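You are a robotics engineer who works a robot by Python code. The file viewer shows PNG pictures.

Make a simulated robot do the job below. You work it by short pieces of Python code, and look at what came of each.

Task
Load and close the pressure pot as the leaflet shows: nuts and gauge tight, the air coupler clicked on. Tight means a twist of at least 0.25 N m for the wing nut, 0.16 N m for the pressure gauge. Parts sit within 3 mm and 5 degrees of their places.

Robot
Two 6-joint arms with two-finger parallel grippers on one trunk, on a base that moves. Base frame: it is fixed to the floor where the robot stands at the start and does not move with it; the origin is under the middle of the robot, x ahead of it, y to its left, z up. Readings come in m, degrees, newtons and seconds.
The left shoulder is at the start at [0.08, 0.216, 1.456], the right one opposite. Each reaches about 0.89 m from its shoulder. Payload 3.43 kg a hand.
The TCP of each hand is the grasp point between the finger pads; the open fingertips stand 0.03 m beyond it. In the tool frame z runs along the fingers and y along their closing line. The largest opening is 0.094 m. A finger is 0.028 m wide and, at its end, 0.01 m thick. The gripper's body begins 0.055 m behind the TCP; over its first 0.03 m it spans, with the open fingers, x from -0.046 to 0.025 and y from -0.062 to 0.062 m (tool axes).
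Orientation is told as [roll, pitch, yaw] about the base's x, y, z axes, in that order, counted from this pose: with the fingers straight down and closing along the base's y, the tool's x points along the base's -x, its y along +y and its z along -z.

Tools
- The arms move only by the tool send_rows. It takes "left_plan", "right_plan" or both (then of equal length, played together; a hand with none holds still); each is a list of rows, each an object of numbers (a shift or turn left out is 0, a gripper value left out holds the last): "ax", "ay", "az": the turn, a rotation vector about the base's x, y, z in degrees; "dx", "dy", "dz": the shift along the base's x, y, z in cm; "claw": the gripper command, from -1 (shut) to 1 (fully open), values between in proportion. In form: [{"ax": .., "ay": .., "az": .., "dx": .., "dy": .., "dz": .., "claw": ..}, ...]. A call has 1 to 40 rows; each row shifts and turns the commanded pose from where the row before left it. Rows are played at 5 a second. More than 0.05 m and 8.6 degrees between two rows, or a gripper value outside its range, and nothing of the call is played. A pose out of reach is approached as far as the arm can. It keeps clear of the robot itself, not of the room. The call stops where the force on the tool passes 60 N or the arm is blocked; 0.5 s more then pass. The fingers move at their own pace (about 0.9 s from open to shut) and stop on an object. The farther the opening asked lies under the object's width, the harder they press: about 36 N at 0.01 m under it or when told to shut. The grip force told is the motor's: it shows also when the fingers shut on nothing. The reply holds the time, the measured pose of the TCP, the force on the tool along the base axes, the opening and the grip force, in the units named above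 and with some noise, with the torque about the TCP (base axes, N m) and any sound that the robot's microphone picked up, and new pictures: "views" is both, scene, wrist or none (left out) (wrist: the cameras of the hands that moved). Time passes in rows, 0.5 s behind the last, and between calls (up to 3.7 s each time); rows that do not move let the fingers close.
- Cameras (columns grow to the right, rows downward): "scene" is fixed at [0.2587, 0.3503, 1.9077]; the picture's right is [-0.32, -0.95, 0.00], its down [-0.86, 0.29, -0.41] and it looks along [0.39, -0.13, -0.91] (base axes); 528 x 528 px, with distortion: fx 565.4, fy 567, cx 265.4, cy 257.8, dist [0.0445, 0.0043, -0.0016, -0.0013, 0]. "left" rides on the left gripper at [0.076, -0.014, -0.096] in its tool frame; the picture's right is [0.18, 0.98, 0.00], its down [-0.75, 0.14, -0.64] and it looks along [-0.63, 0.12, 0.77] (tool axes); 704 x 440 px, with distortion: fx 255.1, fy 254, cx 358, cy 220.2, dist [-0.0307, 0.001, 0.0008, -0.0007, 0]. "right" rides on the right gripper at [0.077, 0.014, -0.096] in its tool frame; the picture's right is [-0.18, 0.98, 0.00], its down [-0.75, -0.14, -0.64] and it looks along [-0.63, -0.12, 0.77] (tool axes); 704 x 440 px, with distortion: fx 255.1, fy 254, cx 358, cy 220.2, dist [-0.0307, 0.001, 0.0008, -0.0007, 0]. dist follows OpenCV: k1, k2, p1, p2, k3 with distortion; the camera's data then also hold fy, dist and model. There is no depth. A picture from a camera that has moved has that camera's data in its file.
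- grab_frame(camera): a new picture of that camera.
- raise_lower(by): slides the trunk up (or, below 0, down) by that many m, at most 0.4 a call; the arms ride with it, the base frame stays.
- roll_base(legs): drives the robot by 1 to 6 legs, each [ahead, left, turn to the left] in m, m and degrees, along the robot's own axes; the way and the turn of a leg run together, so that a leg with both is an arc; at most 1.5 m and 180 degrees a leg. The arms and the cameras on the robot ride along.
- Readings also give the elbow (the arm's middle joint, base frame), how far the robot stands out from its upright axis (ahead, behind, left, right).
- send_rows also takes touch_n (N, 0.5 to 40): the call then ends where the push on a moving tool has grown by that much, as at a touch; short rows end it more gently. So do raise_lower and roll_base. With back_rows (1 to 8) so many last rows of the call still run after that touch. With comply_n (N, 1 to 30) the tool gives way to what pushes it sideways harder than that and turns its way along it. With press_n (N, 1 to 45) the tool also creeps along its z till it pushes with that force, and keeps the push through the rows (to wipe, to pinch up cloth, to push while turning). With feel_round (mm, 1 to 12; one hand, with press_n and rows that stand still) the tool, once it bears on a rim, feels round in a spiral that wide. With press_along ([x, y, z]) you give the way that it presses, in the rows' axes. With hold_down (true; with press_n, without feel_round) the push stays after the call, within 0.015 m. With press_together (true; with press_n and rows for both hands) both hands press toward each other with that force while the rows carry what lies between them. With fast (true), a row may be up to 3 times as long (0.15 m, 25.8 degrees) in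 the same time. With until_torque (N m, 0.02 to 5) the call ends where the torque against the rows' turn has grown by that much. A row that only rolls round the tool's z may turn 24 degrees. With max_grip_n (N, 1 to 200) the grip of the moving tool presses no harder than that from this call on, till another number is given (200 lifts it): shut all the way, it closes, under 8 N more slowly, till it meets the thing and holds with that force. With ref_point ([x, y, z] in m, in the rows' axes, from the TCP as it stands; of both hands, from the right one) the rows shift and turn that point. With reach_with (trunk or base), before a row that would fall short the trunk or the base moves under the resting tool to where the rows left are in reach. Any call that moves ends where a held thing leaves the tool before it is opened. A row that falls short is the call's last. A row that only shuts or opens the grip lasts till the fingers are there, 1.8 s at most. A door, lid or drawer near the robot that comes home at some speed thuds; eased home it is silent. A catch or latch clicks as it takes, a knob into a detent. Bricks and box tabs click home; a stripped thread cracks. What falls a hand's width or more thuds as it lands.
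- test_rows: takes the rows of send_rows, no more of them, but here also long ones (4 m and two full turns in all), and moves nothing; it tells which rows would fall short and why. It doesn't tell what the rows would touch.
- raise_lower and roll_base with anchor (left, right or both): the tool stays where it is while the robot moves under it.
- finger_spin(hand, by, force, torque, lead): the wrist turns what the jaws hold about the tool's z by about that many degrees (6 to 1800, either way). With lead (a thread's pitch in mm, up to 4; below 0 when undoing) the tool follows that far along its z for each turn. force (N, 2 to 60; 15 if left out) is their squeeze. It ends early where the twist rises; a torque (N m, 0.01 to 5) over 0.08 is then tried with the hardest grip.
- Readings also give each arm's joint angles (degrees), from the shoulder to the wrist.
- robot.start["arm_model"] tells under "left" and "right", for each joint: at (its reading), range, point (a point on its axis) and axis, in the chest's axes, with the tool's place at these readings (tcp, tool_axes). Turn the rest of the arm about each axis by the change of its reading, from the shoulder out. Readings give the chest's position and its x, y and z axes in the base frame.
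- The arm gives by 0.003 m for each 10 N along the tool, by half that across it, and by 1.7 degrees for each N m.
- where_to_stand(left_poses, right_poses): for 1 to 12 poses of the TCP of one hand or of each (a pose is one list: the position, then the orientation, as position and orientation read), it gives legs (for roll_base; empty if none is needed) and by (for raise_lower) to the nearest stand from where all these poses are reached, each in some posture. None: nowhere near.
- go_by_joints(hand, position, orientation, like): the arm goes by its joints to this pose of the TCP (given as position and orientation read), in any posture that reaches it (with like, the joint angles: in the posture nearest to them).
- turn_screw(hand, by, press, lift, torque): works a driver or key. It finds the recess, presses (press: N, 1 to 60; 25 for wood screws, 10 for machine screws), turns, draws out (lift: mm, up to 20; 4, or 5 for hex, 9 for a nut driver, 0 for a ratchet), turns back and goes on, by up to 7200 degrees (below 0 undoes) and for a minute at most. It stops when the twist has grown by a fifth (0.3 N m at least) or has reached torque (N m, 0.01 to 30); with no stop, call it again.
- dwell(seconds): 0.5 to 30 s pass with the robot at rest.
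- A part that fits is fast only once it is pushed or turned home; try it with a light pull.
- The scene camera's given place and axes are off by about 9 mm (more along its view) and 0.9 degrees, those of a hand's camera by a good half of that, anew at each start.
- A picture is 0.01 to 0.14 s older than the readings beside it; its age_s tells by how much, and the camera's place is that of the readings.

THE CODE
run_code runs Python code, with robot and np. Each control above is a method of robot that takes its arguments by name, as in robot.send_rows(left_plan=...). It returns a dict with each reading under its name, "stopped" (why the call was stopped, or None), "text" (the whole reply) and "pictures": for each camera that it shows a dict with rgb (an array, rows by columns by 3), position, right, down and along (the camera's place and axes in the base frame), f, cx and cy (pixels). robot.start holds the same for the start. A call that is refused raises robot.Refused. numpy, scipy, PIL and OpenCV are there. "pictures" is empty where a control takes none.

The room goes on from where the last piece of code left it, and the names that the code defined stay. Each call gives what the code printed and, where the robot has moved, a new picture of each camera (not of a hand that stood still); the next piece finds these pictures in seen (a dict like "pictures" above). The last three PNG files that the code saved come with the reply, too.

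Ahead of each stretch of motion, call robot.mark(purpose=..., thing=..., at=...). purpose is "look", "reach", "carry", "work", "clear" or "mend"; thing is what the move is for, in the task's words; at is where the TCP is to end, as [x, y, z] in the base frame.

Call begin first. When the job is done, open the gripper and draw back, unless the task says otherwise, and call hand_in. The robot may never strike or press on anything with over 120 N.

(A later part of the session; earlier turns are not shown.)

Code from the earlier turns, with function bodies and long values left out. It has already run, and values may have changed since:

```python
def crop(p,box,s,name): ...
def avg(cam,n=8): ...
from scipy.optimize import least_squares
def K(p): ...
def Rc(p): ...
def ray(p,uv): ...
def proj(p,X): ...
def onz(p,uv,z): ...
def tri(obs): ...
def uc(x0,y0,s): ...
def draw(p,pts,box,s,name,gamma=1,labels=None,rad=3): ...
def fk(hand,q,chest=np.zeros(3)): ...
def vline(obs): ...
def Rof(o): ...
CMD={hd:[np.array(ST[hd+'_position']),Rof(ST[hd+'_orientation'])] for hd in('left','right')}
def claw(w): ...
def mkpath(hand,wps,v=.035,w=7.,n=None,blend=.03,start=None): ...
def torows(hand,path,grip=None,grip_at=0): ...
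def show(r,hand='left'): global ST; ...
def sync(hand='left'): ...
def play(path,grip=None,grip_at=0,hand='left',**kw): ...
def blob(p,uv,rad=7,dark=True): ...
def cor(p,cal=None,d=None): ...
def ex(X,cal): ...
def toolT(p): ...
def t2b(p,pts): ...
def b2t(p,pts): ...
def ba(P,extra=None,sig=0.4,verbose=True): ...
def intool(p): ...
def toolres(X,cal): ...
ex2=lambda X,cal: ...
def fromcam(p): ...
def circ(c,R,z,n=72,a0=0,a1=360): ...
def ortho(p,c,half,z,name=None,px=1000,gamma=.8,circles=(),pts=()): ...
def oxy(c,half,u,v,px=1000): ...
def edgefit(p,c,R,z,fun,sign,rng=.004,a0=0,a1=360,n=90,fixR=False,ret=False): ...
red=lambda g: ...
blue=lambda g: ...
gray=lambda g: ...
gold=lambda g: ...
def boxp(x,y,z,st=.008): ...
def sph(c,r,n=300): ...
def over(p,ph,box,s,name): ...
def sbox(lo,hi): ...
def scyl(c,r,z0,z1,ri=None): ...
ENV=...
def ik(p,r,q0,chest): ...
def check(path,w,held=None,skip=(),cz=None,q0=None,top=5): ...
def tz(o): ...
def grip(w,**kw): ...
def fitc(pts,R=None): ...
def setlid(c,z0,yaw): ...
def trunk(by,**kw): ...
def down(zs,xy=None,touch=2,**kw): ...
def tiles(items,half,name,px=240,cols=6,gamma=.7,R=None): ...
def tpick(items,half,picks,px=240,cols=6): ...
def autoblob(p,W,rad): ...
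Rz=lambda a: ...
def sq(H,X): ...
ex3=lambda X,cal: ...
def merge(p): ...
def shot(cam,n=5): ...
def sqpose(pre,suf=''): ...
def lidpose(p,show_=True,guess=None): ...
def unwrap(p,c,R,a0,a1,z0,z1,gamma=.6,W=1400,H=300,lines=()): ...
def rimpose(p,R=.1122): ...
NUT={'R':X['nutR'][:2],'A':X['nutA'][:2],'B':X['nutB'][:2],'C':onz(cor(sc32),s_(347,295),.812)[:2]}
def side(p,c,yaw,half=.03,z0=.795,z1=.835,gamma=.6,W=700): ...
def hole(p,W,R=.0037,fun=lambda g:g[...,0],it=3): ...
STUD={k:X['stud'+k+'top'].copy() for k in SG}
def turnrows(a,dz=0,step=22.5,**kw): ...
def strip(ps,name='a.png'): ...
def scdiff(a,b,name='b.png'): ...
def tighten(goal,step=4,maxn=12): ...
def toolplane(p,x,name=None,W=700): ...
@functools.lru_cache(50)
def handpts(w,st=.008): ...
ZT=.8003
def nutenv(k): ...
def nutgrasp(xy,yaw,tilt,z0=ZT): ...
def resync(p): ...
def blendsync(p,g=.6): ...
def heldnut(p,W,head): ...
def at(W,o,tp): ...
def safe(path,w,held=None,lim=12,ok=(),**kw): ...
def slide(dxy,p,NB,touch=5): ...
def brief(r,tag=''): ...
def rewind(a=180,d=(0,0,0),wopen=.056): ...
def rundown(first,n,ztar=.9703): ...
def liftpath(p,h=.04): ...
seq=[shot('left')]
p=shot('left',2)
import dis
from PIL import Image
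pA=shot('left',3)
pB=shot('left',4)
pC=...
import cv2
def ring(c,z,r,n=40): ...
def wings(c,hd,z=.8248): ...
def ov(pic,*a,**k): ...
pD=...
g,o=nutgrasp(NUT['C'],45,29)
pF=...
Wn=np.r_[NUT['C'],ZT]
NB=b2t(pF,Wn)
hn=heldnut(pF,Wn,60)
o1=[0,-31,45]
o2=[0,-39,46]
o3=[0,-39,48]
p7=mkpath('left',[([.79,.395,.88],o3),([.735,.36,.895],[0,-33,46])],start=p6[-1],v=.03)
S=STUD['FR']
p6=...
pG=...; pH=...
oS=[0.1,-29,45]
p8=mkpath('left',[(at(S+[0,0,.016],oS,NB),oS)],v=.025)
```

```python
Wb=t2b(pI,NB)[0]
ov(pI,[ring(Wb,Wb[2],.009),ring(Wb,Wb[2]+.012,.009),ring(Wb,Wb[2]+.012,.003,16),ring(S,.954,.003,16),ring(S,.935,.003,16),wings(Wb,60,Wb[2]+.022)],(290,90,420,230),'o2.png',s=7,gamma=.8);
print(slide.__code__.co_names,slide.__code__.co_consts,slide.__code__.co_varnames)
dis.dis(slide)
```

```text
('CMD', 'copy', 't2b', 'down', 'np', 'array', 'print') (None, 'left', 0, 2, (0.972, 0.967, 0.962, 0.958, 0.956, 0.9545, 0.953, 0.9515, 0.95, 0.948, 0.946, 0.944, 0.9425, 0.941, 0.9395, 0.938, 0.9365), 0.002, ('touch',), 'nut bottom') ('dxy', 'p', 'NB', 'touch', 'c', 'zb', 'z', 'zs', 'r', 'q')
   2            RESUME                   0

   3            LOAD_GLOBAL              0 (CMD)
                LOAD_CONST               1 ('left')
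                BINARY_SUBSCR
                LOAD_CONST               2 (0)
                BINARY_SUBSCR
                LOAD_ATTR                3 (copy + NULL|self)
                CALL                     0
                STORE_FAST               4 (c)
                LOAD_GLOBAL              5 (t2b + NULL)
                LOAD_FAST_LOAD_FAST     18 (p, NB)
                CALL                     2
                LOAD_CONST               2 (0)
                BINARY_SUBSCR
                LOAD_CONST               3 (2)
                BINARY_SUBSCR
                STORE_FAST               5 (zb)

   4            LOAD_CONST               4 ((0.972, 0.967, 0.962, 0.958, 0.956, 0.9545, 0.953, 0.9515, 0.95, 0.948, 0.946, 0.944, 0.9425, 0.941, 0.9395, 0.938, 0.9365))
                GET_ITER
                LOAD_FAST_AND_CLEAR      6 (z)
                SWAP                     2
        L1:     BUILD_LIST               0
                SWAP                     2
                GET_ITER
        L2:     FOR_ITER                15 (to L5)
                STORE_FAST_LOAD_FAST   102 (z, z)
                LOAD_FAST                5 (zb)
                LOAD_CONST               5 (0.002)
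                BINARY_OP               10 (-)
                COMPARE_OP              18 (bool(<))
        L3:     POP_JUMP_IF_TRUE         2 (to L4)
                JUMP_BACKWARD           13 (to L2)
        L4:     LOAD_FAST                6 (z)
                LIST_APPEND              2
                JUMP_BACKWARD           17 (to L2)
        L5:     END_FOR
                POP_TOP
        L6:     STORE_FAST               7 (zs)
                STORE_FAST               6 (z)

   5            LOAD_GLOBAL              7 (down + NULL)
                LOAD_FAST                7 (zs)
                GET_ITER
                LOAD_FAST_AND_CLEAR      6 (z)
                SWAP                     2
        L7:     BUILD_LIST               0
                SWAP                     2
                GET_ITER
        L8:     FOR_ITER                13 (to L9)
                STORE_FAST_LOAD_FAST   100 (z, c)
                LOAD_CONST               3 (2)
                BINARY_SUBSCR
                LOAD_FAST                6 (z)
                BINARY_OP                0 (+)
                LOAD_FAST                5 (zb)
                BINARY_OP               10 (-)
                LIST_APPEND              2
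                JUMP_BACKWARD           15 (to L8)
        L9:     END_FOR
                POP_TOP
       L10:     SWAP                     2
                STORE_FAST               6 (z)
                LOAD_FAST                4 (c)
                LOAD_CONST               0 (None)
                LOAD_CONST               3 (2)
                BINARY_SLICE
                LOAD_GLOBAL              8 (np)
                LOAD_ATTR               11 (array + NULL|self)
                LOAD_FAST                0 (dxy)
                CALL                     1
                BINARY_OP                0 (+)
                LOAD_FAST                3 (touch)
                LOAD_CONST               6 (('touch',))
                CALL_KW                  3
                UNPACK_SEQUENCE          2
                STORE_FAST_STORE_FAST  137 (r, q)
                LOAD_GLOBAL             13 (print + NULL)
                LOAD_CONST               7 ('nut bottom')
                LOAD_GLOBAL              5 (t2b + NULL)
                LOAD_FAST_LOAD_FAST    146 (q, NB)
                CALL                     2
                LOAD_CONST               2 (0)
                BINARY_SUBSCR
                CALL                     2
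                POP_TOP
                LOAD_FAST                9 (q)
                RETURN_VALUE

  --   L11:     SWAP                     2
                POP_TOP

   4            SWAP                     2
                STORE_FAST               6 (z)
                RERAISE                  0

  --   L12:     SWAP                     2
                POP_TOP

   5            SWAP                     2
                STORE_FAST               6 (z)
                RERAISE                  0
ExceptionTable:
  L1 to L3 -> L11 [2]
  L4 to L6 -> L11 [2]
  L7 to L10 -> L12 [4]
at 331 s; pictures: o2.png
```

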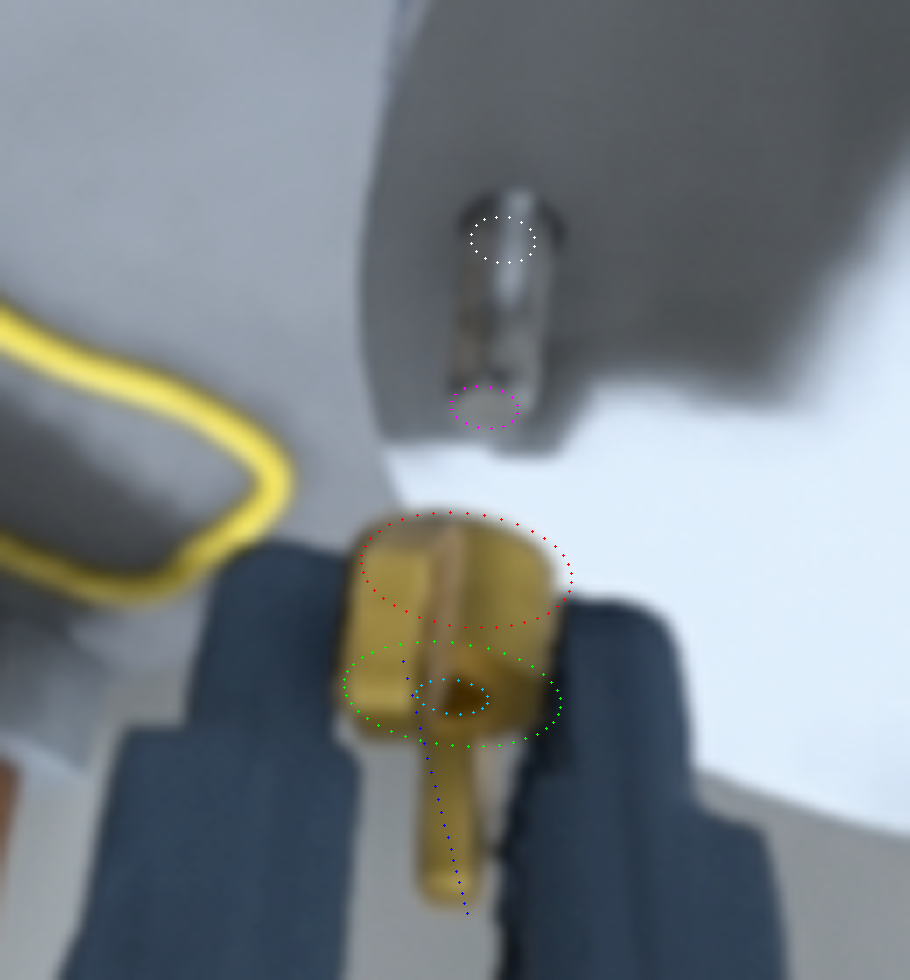

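```python
NB[1]=0
pJ=slide([-.0011,.0008],pI,NB,touch=6)
```

```text
t: 335.0 | left_position: [0.6686, 0.3999, 0.9742] | left_orientation: [0.2, -29.1, 45.1] | left_ft_force: [-0.2, 2.5, 0.9] | left_wrist_torque: [0.05, 0.04, -0.01] | left_grip_width: 0.0161 | left_finger_force: 35.6 | left_joint angles: [5.6, 0.1, 0.0, 107.8, -18.2, -85.1, 37.4] | left joints allow a turn about the tool's z of: [210.0, -130.0] | chest position: [0.1702, 0.079, 1.4533] | stopped in row 16 (left hand): the force on the tool changed by as much as was asked; the commanded pose now lies on the row's line, as far along as the tool got | STOPPED stopped in row 16 (left hand): the force on the tool changed by as much as was asked; the commanded pose now lies on the row's line, as far along as the tool got
   pose by picture [0.6677 0.3995 0.9752] [  0.11 -29.09  45.18]
nut bottom [0.6733 0.405  0.9399]
at 335 s; pictures: scene, left
```

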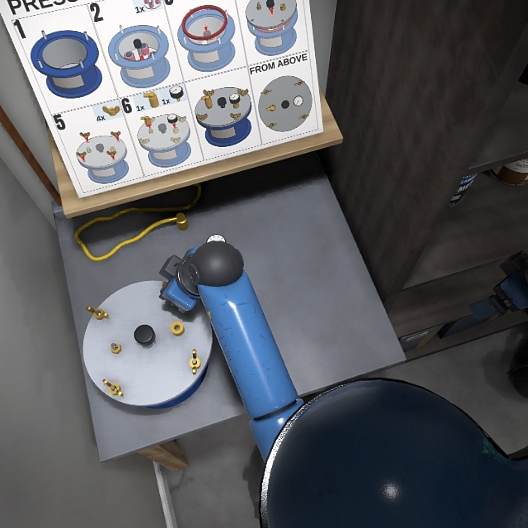

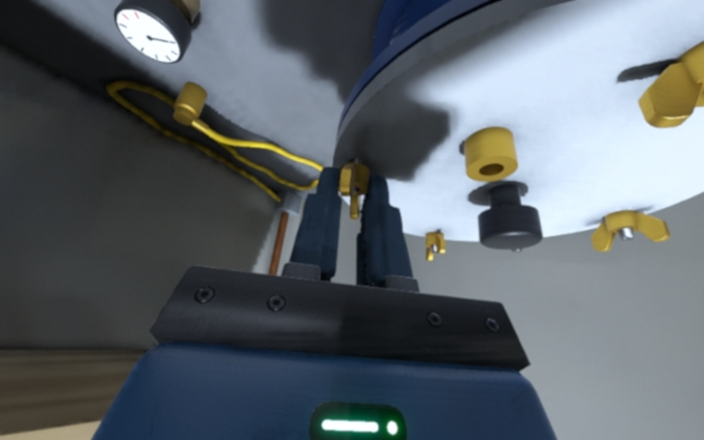

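```python
def src(f):
    out=[]
    for ins in dis.get_instructions(f):
        if ins.starts_line: out.append('\n')
        if ins.opname.startswith(('LOAD','STORE')): out.append(('=>' if ins.opname.startswith('STORE') else '')+str(ins.argval))
        elif ins.opname in('BINARY_OP','COMPARE_OP'): out.append(ins.argrepr)
        elif ins.opname.startswith('CALL'): out.append('()')
        elif ins.opname in('UNARY_NEGATIVE',): out.append('neg')
        elif 'JUMP_IF' in ins.opname: out.append('?')
        elif ins.opname=='BINARY_SUBSCR': out.append('[]')
    print(f.__name__,' '.join(out))
for f in (rundown,rewind,turnrows,tighten,down,grip): src(f)
pth=[(np.r_[S[:2],.972],Rof([0,0,y])) for y in range(-85,106,10)]
check(pth,.056,skip=('studFR',),top=8)
```

```text
rundown 
 
 first ? brief robot send_rows turnrows first neg () 4 0.13 ('left_plan', 'press_n', 'until_torque') () turn () stopped None =>r 
 range n () =>i 
 r stopped [] ? 
 r 
 rewind 180 0 0 float np clip 0.0005 ST left_ft_force [] 2 [] * 0.6 ztar ST left_position [] 2 [] - * + -0.001 0.0035 () () () =>r 
 r stopped [] ? 0.0155 r left_grip_width [] bool(<) ? 0.018 bool(<) ? np hypot r left_ft_force [] None 2 () 6 bool(>) ? print odd grip () 
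 r 
 brief robot send_rows turnrows -180 () 3 0.13 ('left_plan', 'press_n', 'until_torque') () turn () =>r 
 
 r
rewind 
 
 turnrows a () =>rows 
 rows =>('rw', 'rw') update d 0 [] 100 * len rows () / d 1 [] 100 * len rows () / d 2 [] 100 * len rows () / ('dx', 'dy', 'dz') () 
 brief robot send_rows claw claw wopen () rows + claw -1 + ('left_plan',) () back ()
turnrows 
 
 int np ceil abs a () step / () () =>n range n () i =>i dict () ('a', 'n') / dz 100 * n / ('az', 'dz') kw () =>i 
 
 =>i
tighten 
 
 range maxn () =>i 
 robot send_rows turnrows step neg 2 ('step',) () ('left_plan',) () =>r ST update r items () k v =>('k', 'v') k pictures bool(!=) ? ('k', 'v') =>v =>k () 
 print r left_orientation [] r left_wrist_torque [] r left_ft_force [] r left_grip_width [] r stopped [] r text [] split 
 () l =>l sound l ? heard l ? l =>l () 
 r left_wrist_torque [] 2 [] goal bool(>=) ? r stopped [] ? 
 r 
 
 r 
 
 =>v =>k 
 
 =>l
down 
 
 CMD left [] 0 [] copy () =>c CMD left [] 1 [] =>('rr', 'xy') ? c None 2 xy =>xy 
 play zs z =>z np array xy 0 [] xy 1 [] z () rr =>z touch_n touch kw () =>r shot left () =>p 
 np array xy 0 [] xy 1 [] r stopped [] ? p tcp [] 2 [] p read [] 2 [] + 2 / zs -1 [] () rr CMD left =>None list CMD left [] () p cmd =>None ('r', 'p') 
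 
 =>z
grip 
 show robot send_rows () left_plan claw claw w () kw () ()
20 rows; ik err 0.0; q min [  14.   14.    0.   94.    0. -108. -100.] max [  15.   14.    0.   94.    0. -108.   90.]
    finger-lid 8@0, finger-port 18@15, finger-flange 23@0, finger-potbody 32@0, finger-lidknob 34@14, cam-shelf 52@19, body-shelf 59@3, rail-lidknob 61@10
at 335 s; pictures: none, as the robot has not moved
```

```python
robot.mark(purpose="work",thing="wing nut",at=[S[0],S[1],.972])
resync(pJ)
c0,r0=CMD['left']
tipW=c0+r0.apply([0,0,-.03])
tipE=np.r_[S[:2],.942]
pts=[(c0,r0),(c0,r0)]
for t in (.1,.3,.52,.74,.92,1):
    oo=[0,-29*(1-t),45+12*t]
    pts.append((tipW*(1-t)+tipE*t+[0,0,.002*np.sin(np.pi*t)]-tz(oo)*.03,Rof(oo)))
if safe(pts,.034,lim=5,skip=('studFR',)):
    r=play(pts,grip=.034)
    pK=shot('left',4)
    ov(pK,[ring(S,.940,.009),ring(S,.952,.009),ring(S,.954,.003,16),wings(S,57,.962)],(290,130,420,250),'o2.png',s=7,gamma=.8);
    print(b2t(pK,np.r_[S[:2],.946]))
```

```text
8 rows; ik err 0.0; q min [   6.   -0.    0.   94.  -18. -108.   37.] max [ 15.  14.   0. 108.   0. -85.  42.]
    finger-lid 7@0, finger-flange 23@0, finger-port 26@0, finger-potbody 32@0, finger-lidknob 45@7, body-shelf 59@7, rail-port 60@0, rail-lidknob 63@7
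t: 337.5 | left_position: [0.6748, 0.4028, 0.9718] | left_orientation: [-0.4, -0.2, 56.9] | left_ft_force: [-0.5, -0.4, -0.2] | left_wrist_torque: [0.04, 0.03, -0.02] | left_grip_width: 0.0345 | left_finger_force: 0.1 | left_joint angles: [14.5, 14.2, 0.0, 94.3, 0.1, -108.2, 42.4] | left joints allow a turn about the tool's z of: [210.0, -130.0] | chest position: [0.1709, 0.0776, 1.4543]  
   off cmd mm [ 0.8981 -1.4946 -0.2   ] deg [-0.05 -0.44 -0.1 ]
   pose by picture [0.6749 0.4018 0.9719] [-0.23 -0.08 56.98]
[-0.0011  0.002   0.0259]
at 338 s; pictures: scene, left, o2.png
```

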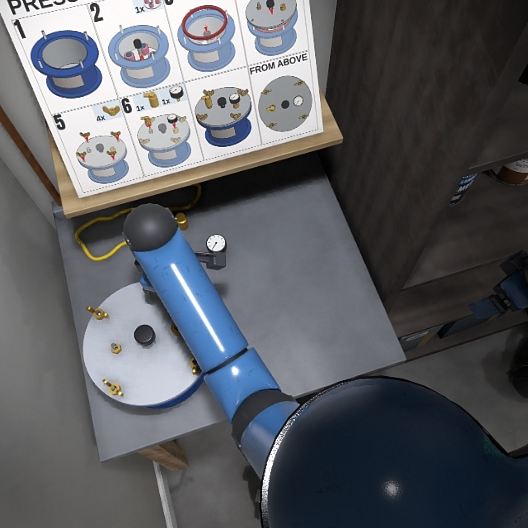

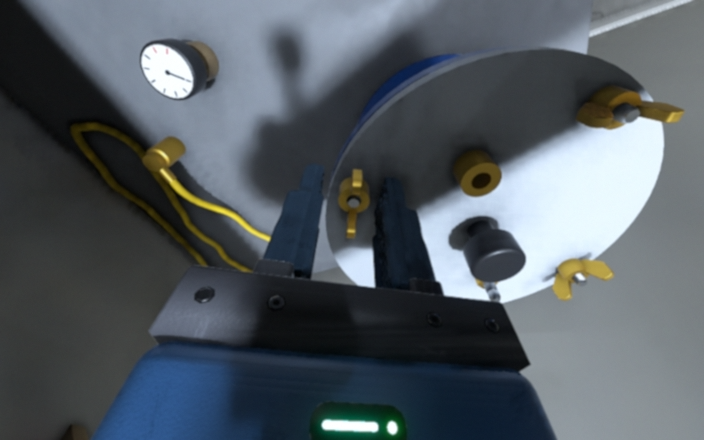

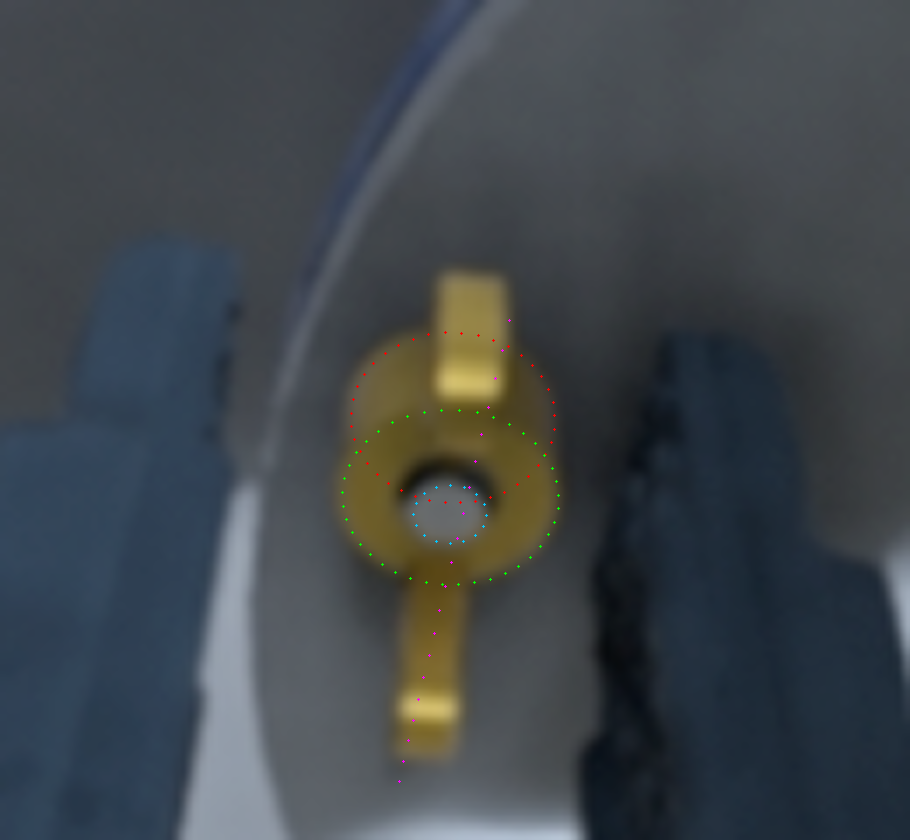

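```python
r=brief(robot.send_rows(left_plan=[{'dx':-.07,'dy':.17,'az':4,'claw':-1},{'claw':-1},{'claw':-1}]),'close')
if .0155<r['left_grip_width']<.018 and np.hypot(*r['left_ft_force'][:2])<5:
    r=rundown(140,9,ztar=.9715)
```

```text
close 338.2 [0.6743, 0.4057, 0.9718] [-0.3, -0.2, 61.0] F [-0.5, 0.7, 0.3] T [-0.04, 0.03, 0.0] 0.0166  []
turn 340.2 [0.6735, 0.404, 0.9711] [-0.3, -0.2, -79.2] F [-0.7, -1.9, 2.7] T [-0.02, 0.04, 0.04] 0.0166  []
back 344.1 [0.6743, 0.4045, 0.9709] [-0.3, 0.1, 101.0] F [-1.9, -0.1, 0.3] T [-0.01, 0.05, 0.01] 0.0166  []
turn 346.5 [0.6749, 0.4049, 0.9719] [-0.4, 0.0, -79.4] F [-2.7, -2.6, 3.0] T [0.02, 0.01, 0.03] 0.0166  []
back 350.1 [0.6735, 0.405, 0.9707] [0.2, 0.1, 100.7] F [-2.1, -1.1, -0.3] T [-0.05, 0.09, -0.03] 0.0166  []
turn 352.6 [0.6743, 0.4028, 0.9693] [-0.3, 0.0, -79.4] F [-1.2, -1.7, 2.6] T [0.03, 0.02, 0.07] 0.0166  []
back 356.2 [0.6733, 0.4047, 0.9714] [0.2, 0.1, 100.7] F [-0.6, 0.9, 0.5] T [0.02, 0.08, 0.02] 0.0166  []
turn 358.8 [0.6731, 0.4038, 0.969] [-0.1, 0.0, -79.6] F [-1.0, -2.8, 3.5] T [0.01, 0.01, 0.04] 0.0166  []
back 362.4 [0.6743, 0.4054, 0.9718] [-0.2, 0.1, 100.8] F [-0.6, 0.1, 1.5] T [-0.02, -0.01, 0.0] 0.0166  []
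turn 364.8 [0.6734, 0.4052, 0.9715] [-0.1, -0.2, -79.3] F [1.7, -2.6, 2.5] T [-0.05, 0.02, 0.04] 0.0166  []
back 368.6 [0.673, 0.4053, 0.9727] [-0.3, 0.0, 100.9] F [-1.5, -0.9, 1.2] T [0.02, 0.03, 0.04] 0.0166  []
turn 371.0 [0.6743, 0.4053, 0.9715] [-0.3, 0.1, -79.2] F [1.4, -0.2, 2.6] T [-0.04, 0.06, 0.03] 0.0166  []
back 374.8 [0.6738, 0.4059, 0.9726] [0.2, 0.0, 100.8] F [-1.7, -1.2, 0.9] T [0.0, 0.03, -0.02] 0.0166  []
turn 377.2 [0.6741, 0.4052, 0.9706] [0.0, 0.2, -79.1] F [-1.2, 0.3, 2.9] T [0.01, 0.01, 0.04] 0.0166  []
back 381.6 [0.674, 0.4053, 0.9706] [-0.2, -0.1, 100.8] F [-0.6, -0.5, 0.2] T [0.0, 0.0, -0.03] 0.0166  []
turn 384.1 [0.6739, 0.406, 0.9695] [-0.2, -0.2, -79.4] F [-0.8, -0.7, 3.1] T [0.0, 0.02, 0.06] 0.0166  []
back 387.8 [0.6737, 0.4064, 0.9698] [-0.1, -0.1, 100.8] F [-1.2, -0.1, 0.2] T [0.0, 0.09, -0.03] 0.0166  []
turn 389.0 [0.674, 0.4064, 0.9702] [-0.1, -0.2, 54.9] F [-0.1, 0.7, 0.1] T [0.01, -0.03, 0.0] 0.0162 stopped in row 4 (left hand): the torque grew by the amount asked; the []
at 389 s; pictures: scene, left
```

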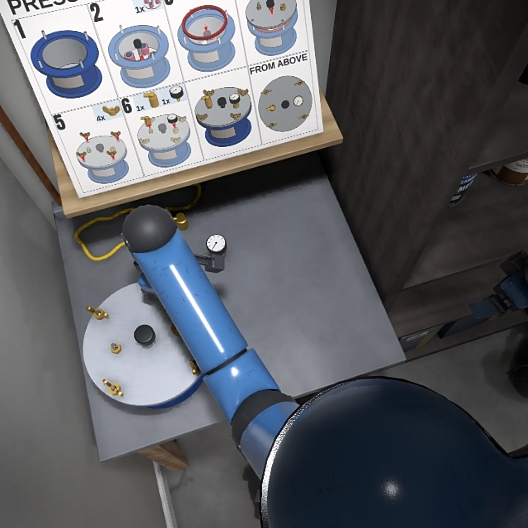

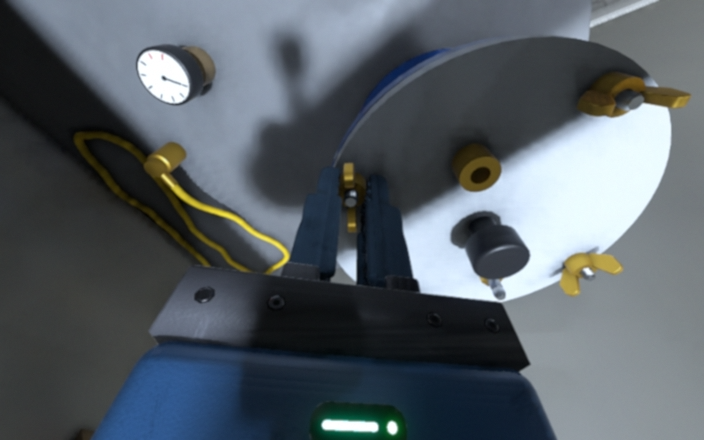

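```python
pL=shot('left',4)
r=brief(robot.send_rows(left_plan=turnrows(-28,step=7)+turnrows(-7,step=3.5),until_torque=.45))
if r['left_wrist_torque'][2]<.37: r=tighten(.345,step=3,maxn=6)
pM=shot('left',4)
```

```text
pose by picture [0.6742 0.4039 0.9707] [-0.15 -0.09 54.85]
 391.4 [0.6741, 0.406, 0.9701] [-0.3, -0.1, 20.1] F [1.0, 0.6, 0.7] T [-0.06, 0.16, 0.31] 0.016  []
[-0.3, 0.0, 17.5] [0.12, 0.02, 0.44] [-0.8, 0.1, 3.2] 0.0161 None []
   pose by picture [0.6735 0.4044 0.9695] [-0.29 -0.16 17.57]
at 392 s; pictures: scene, left
```

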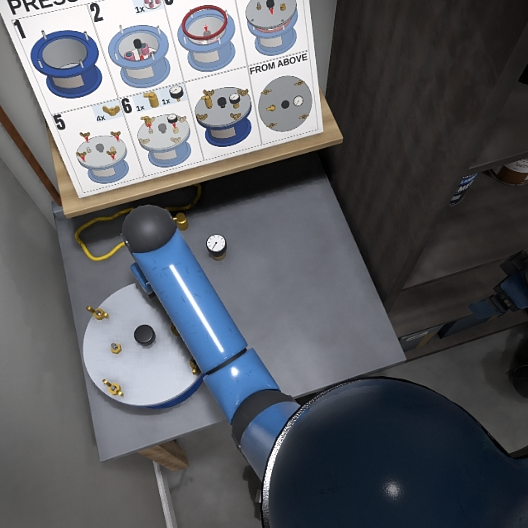

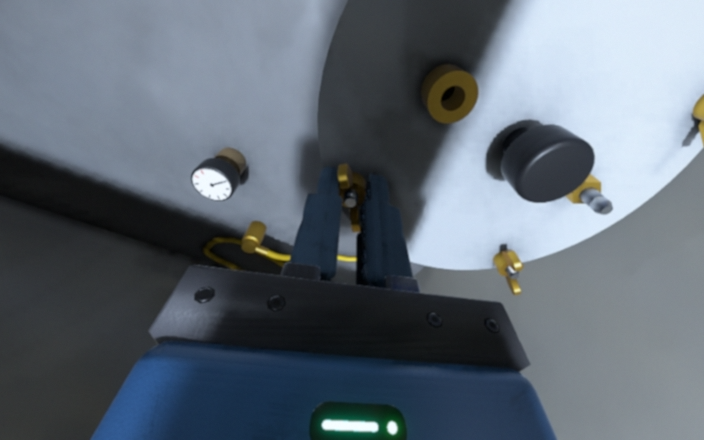

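```python
ENV['nutFR']=scyl(STUD['FR'],.024,.935,.96)
ps=shot('scene',16)
im=np.clip(ps['rgb'],0,255).astype('uint8')
Image.fromarray(cv2.resize(im[55:200,120:325],None,fx=6,fy=6,interpolation=cv2.INTER_LANCZOS4)).save('l.png')
PORT=np.array([.604,.419]);NIP=np.array([.604,.5285])
def ovc(pic,curves,c,hw,s,gamma=.7):
    u,v=np.ravel(proj(cor(pic),np.atleast_2d(c)))
    x0=int(np.clip(u-hw,0,704-2*hw));y0=int(np.clip(v-hw,0,440-2*hw))
    return ov(pic,curves,(x0,y0,x0+2*hw,y0+2*hw),None,s=s,gamma=gamma)
cv=[ring(PORT,.951,.0115),ring(PORT,.935,.0115),ring(PORT,.951,.005,20)]
Image.fromarray(np.vstack([np.hstack([ovc(p,cv,np.r_[PORT,.945],40,5) for p in row]) for row in ((pM,pL,pJ),(pH,pB,pA))])).save('o1.png')
cv=[ring(NIP,.960,.004,16),ring(NIP,.935,.01),ring(NIP,.943,.01)]
Image.fromarray(np.vstack([np.hstack([ovc(p,cv,np.r_[NIP,.95],28,7) for p in row]) for row in ((pM,pL,pK),(pA,p,seq[-1]))])).save('o2.png')
```

```text
at 392 s; pictures: l.png, o1.png, o2.png
```

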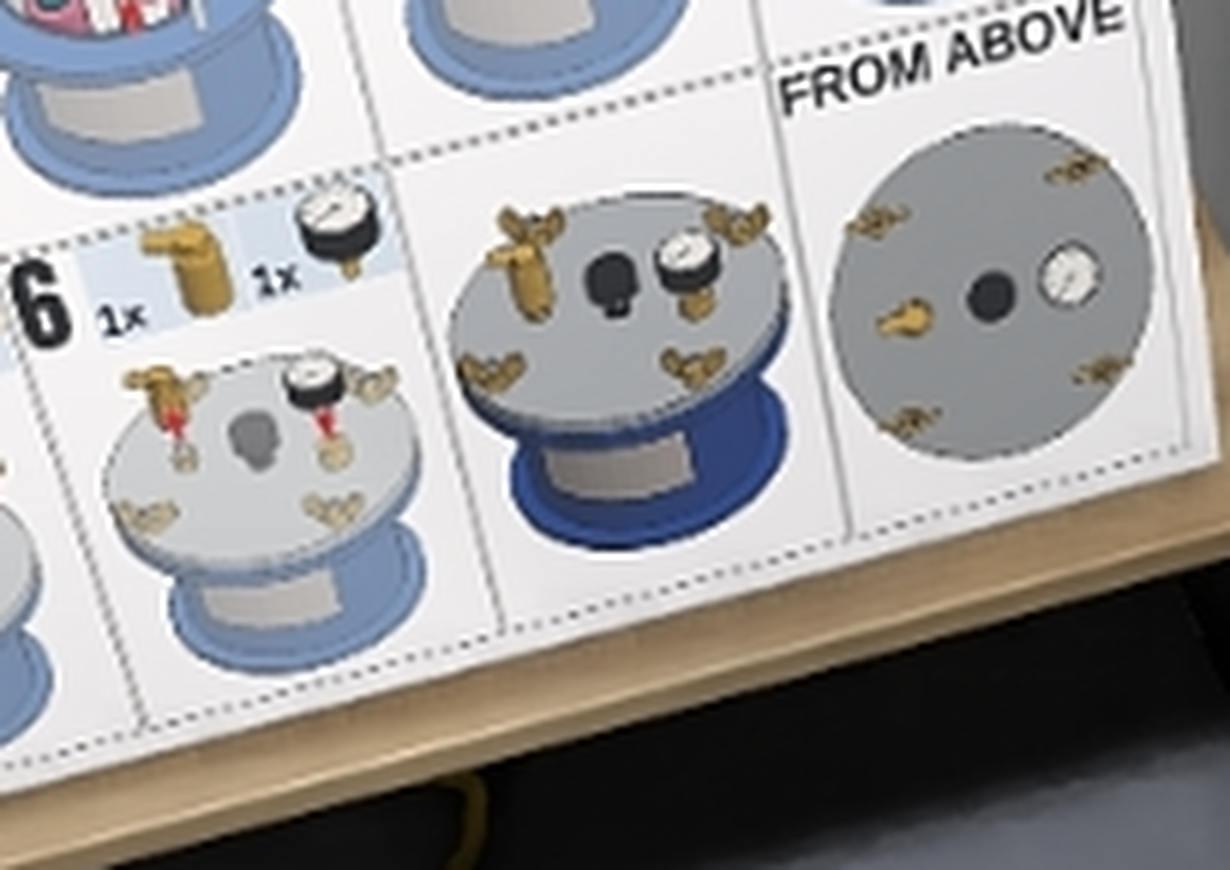

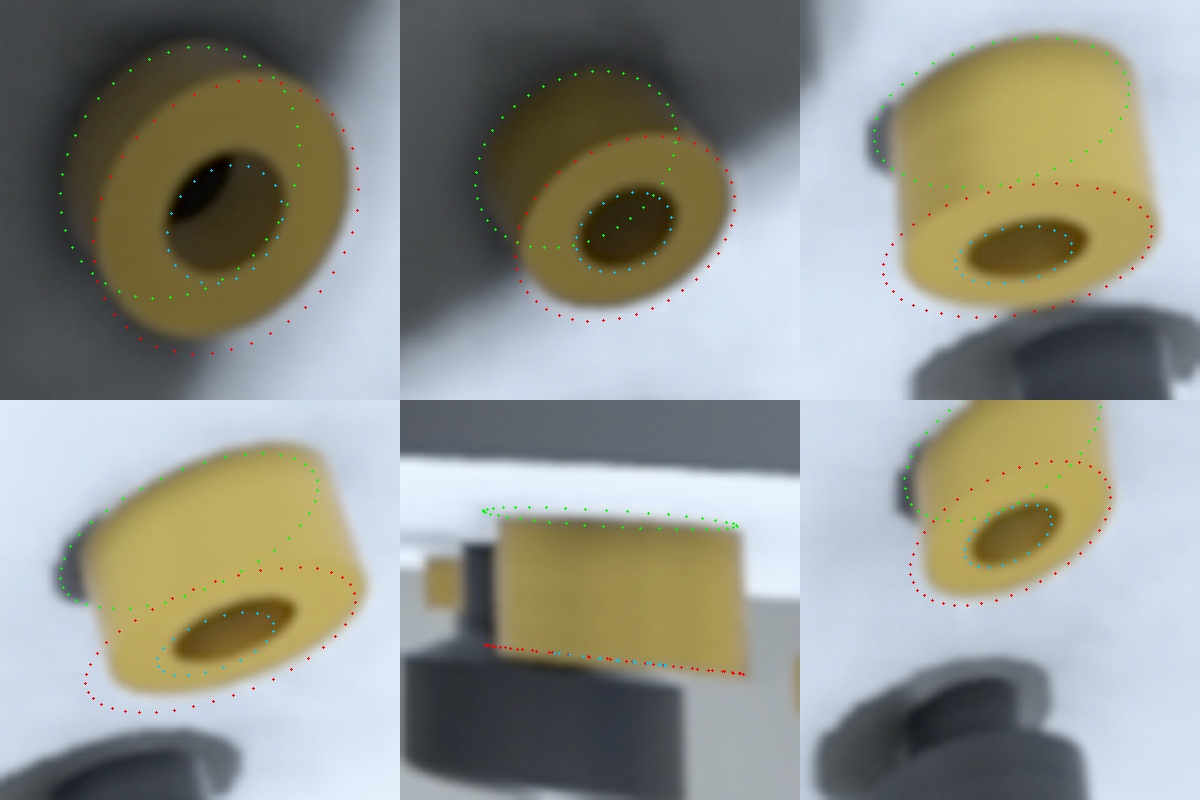

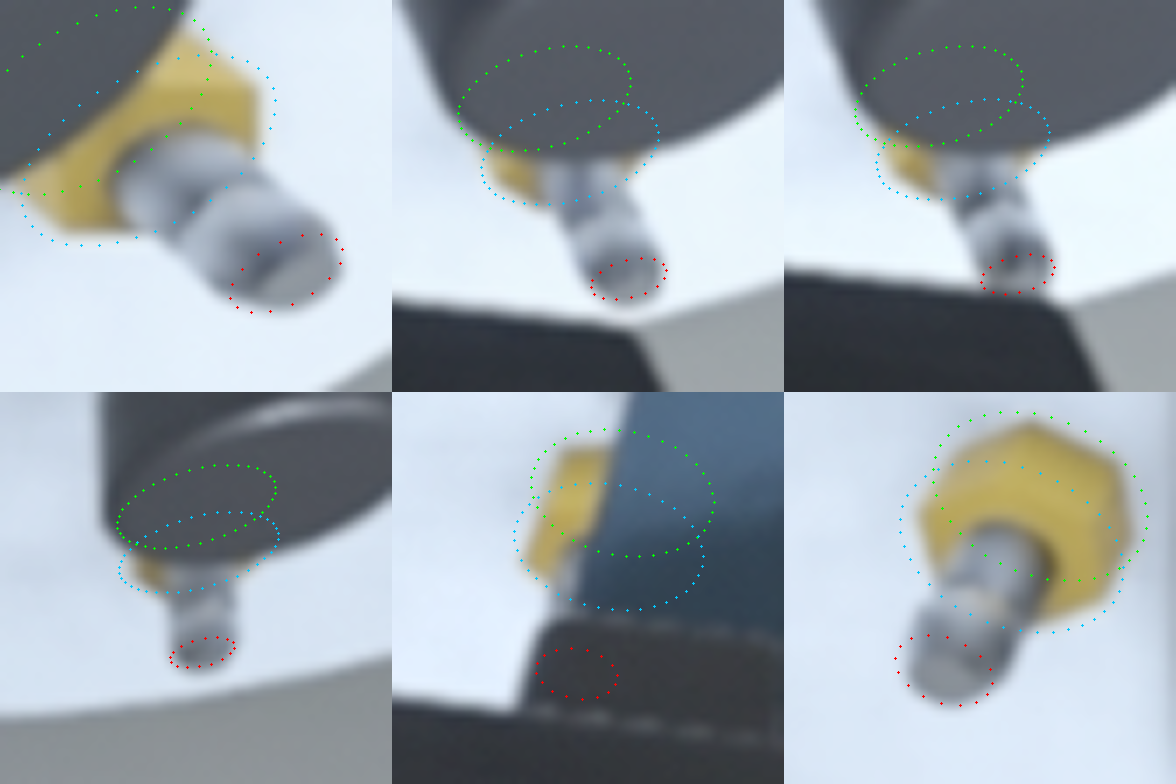

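```python
def tuv(pic,c,hw,s,xy):
    u,v=np.ravel(proj(cor(pic),np.atleast_2d(c)))
    x0=int(np.clip(u-hw,0,704-2*hw));y0=int(np.clip(v-hw,0,440-2*hw))
    return (x0+(xy[0]+.5)/s-.5,y0+(xy[1]+.5)/s-.5)
def tri2(obs,x0):
    f=lambda X:np.concatenate([np.ravel(proj(cor(p_),X[None]))-uv for p_,uv in obs])
    s_=least_squares(f,x0); print(s_.x,np.round(s_.fun,1)); return s_.x
c=np.r_[PORT,.945]
PORT3=tri2([(q,tuv(q,c,40,5,xy)) for q,xy in ((pM,(224,211)),(pL,(228,223)),(pJ,(227,248)),(pH,(234,230)),(pA,(216,132)))],c)
c=np.r_[NIP,.95]
NIP3=tri2([(q,tuv(q,c,28,7,xy)) for q,xy in ((pM,(302,278)),(pL,(240,284)),(pK,(239,280)),(pA,(203,265)),(seq[-1],(163,288)))],c)
G=np.array([.7895,.3033])
cv=[ring(G,.8543,.0203),ring(G,.836,.0203),ring(G,.82,.015),ring(G,ZT,.015)]
Image.fromarray(np.vstack([np.hstack([ovc(p_,cv,np.r_[G,.835],66,3) for p_ in row]) for row in ((pM,pL,pJ),(pG,pB,pK))])).save('o1.png')
C=np.array([.8785,.358])
cv=[ring(C,.843,.009),ring(C,.833,.0115),ring(C,ZT,.0115)]
Image.fromarray(np.vstack([np.hstack([ovc(p_,cv,np.r_[C,.825],hw,198//hw,.6) for p_,hw in row]) for row in (((pM,33),(pL,33),(pJ,33)),((pG,66),(pC,66),(pF,66)))])).save('o2.png')
Image.fromarray(cv2.resize(np.clip(pG['rgb'],0,255).astype('uint8'),None,fx=2,fy=2,interpolation=cv2.INTER_CUBIC)).save('o3.png')
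```

```text
[0.6029 0.4182 0.9508] [ 0.3 -0.6  0.9 -0.1 -0.6 -0.2 -1.1  1.1  0.3 -0.8]
[0.6037 0.529  0.9607] [-0.4  0.   0.3  0.3 -0.   0.2  0.2  0.1  0.2 -0.2]
at 392 s; pictures: o1.png, o2.png, o3.png
```

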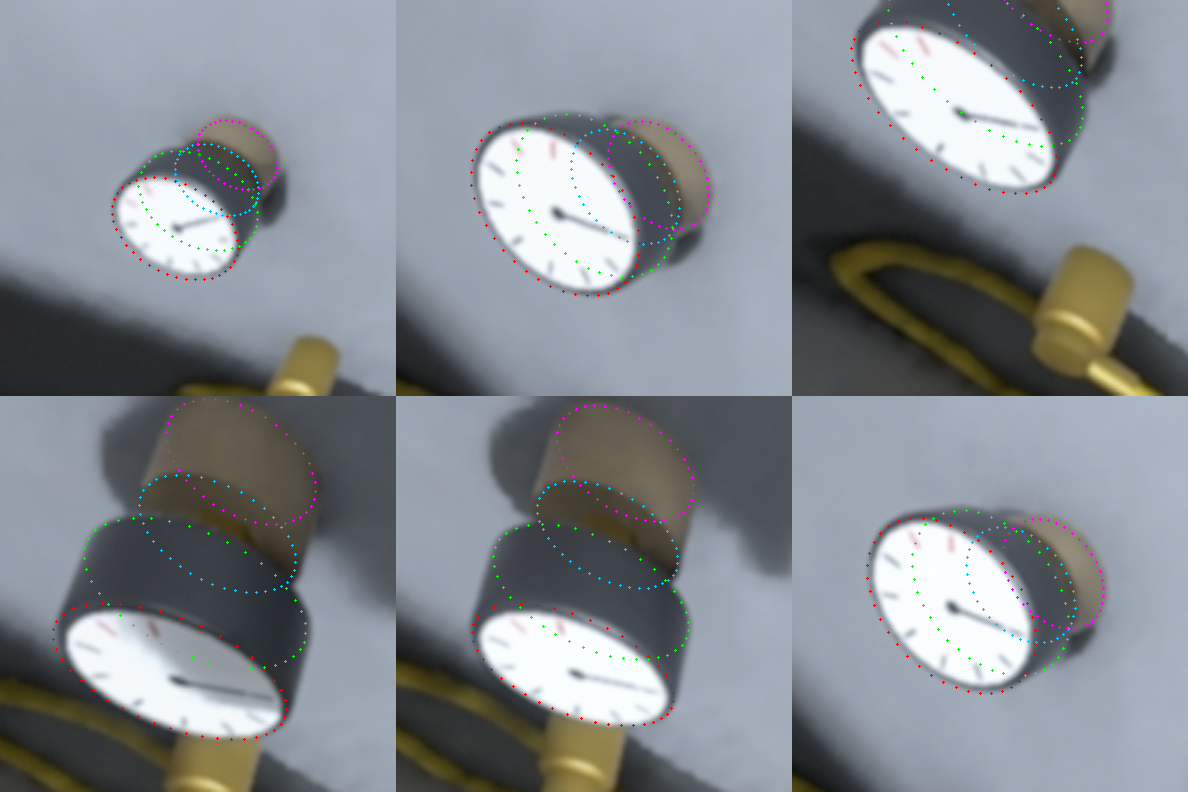

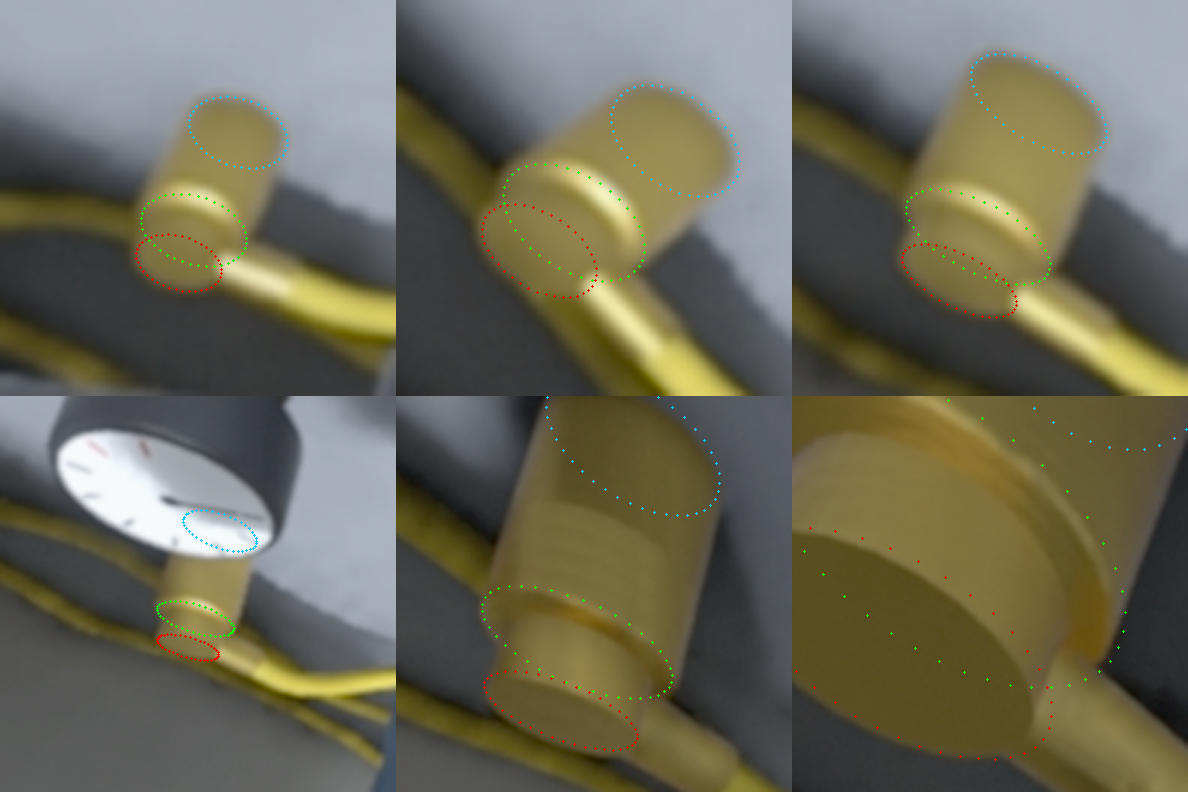

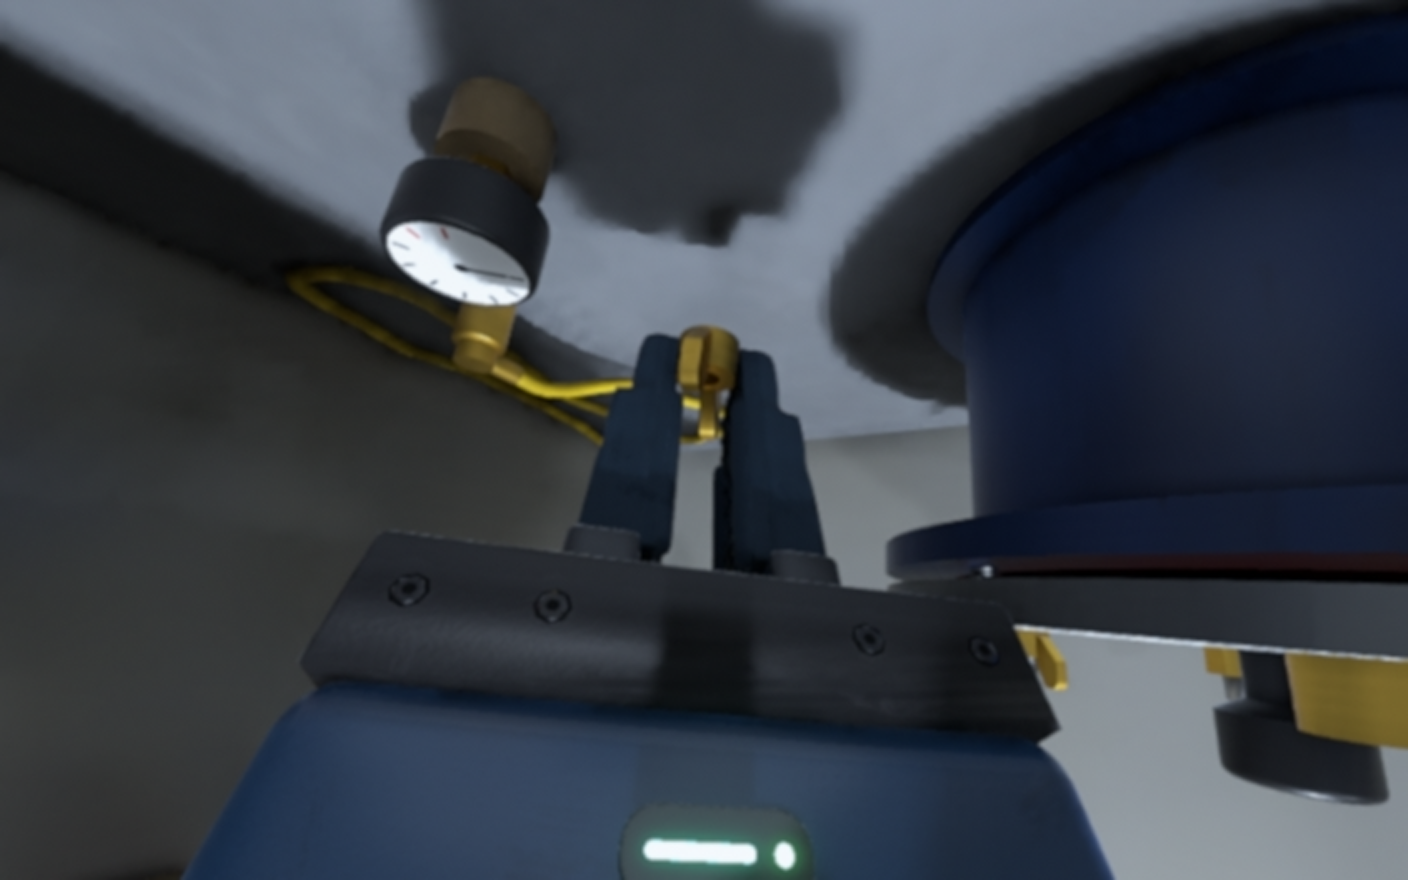

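```python
def coupler(c,hd,z0=ZT,L=.031,zb=.0365,rb=.0052):
    f=np.array([np.cos(np.radians(hd)),np.sin(np.radians(hd)),0]);n=np.array([-f[1],f[0],0]);u=np.array([0,0,1.])
    a=np.linspace(0,2*np.pi,20,endpoint=False)
    b=np.r_[c[:2],z0+zb]
    return [ring(c,z0+.0425,.0088),ring(c,z0+.032,.0117),ring(c,z0,.0117),b+L*f+rb*(np.outer(np.cos(a),n)+np.outer(np.sin(a),u)),b+np.outer(np.linspace(0,L,10),f)]
C=np.array([.8788,.3573])
cv=coupler(C,85)
Image.fromarray(np.vstack([np.hstack([ovc(p_,cv,np.r_[C[0],C[1]+.012,.83],hw,198//hw,.6) for p_,hw in row]) for row in (((pM,33),(pL,33),(pJ,33)),((pD,99),(pC,66),(pF,99)))])).save('o2.png')
ims=[ortho(p_,np.r_[C[0],C[1]+.015],.05,.837,px=400,gamma=.6) for p_ in (pM,pL,pA,pH,pK,ps)]
Image.fromarray(np.vstack([np.hstack(ims[:3]),np.hstack(ims[3:])]).astype('uint8')).save('o1.png')
```

```text
at 392 s; pictures: o2.png, o1.png
```

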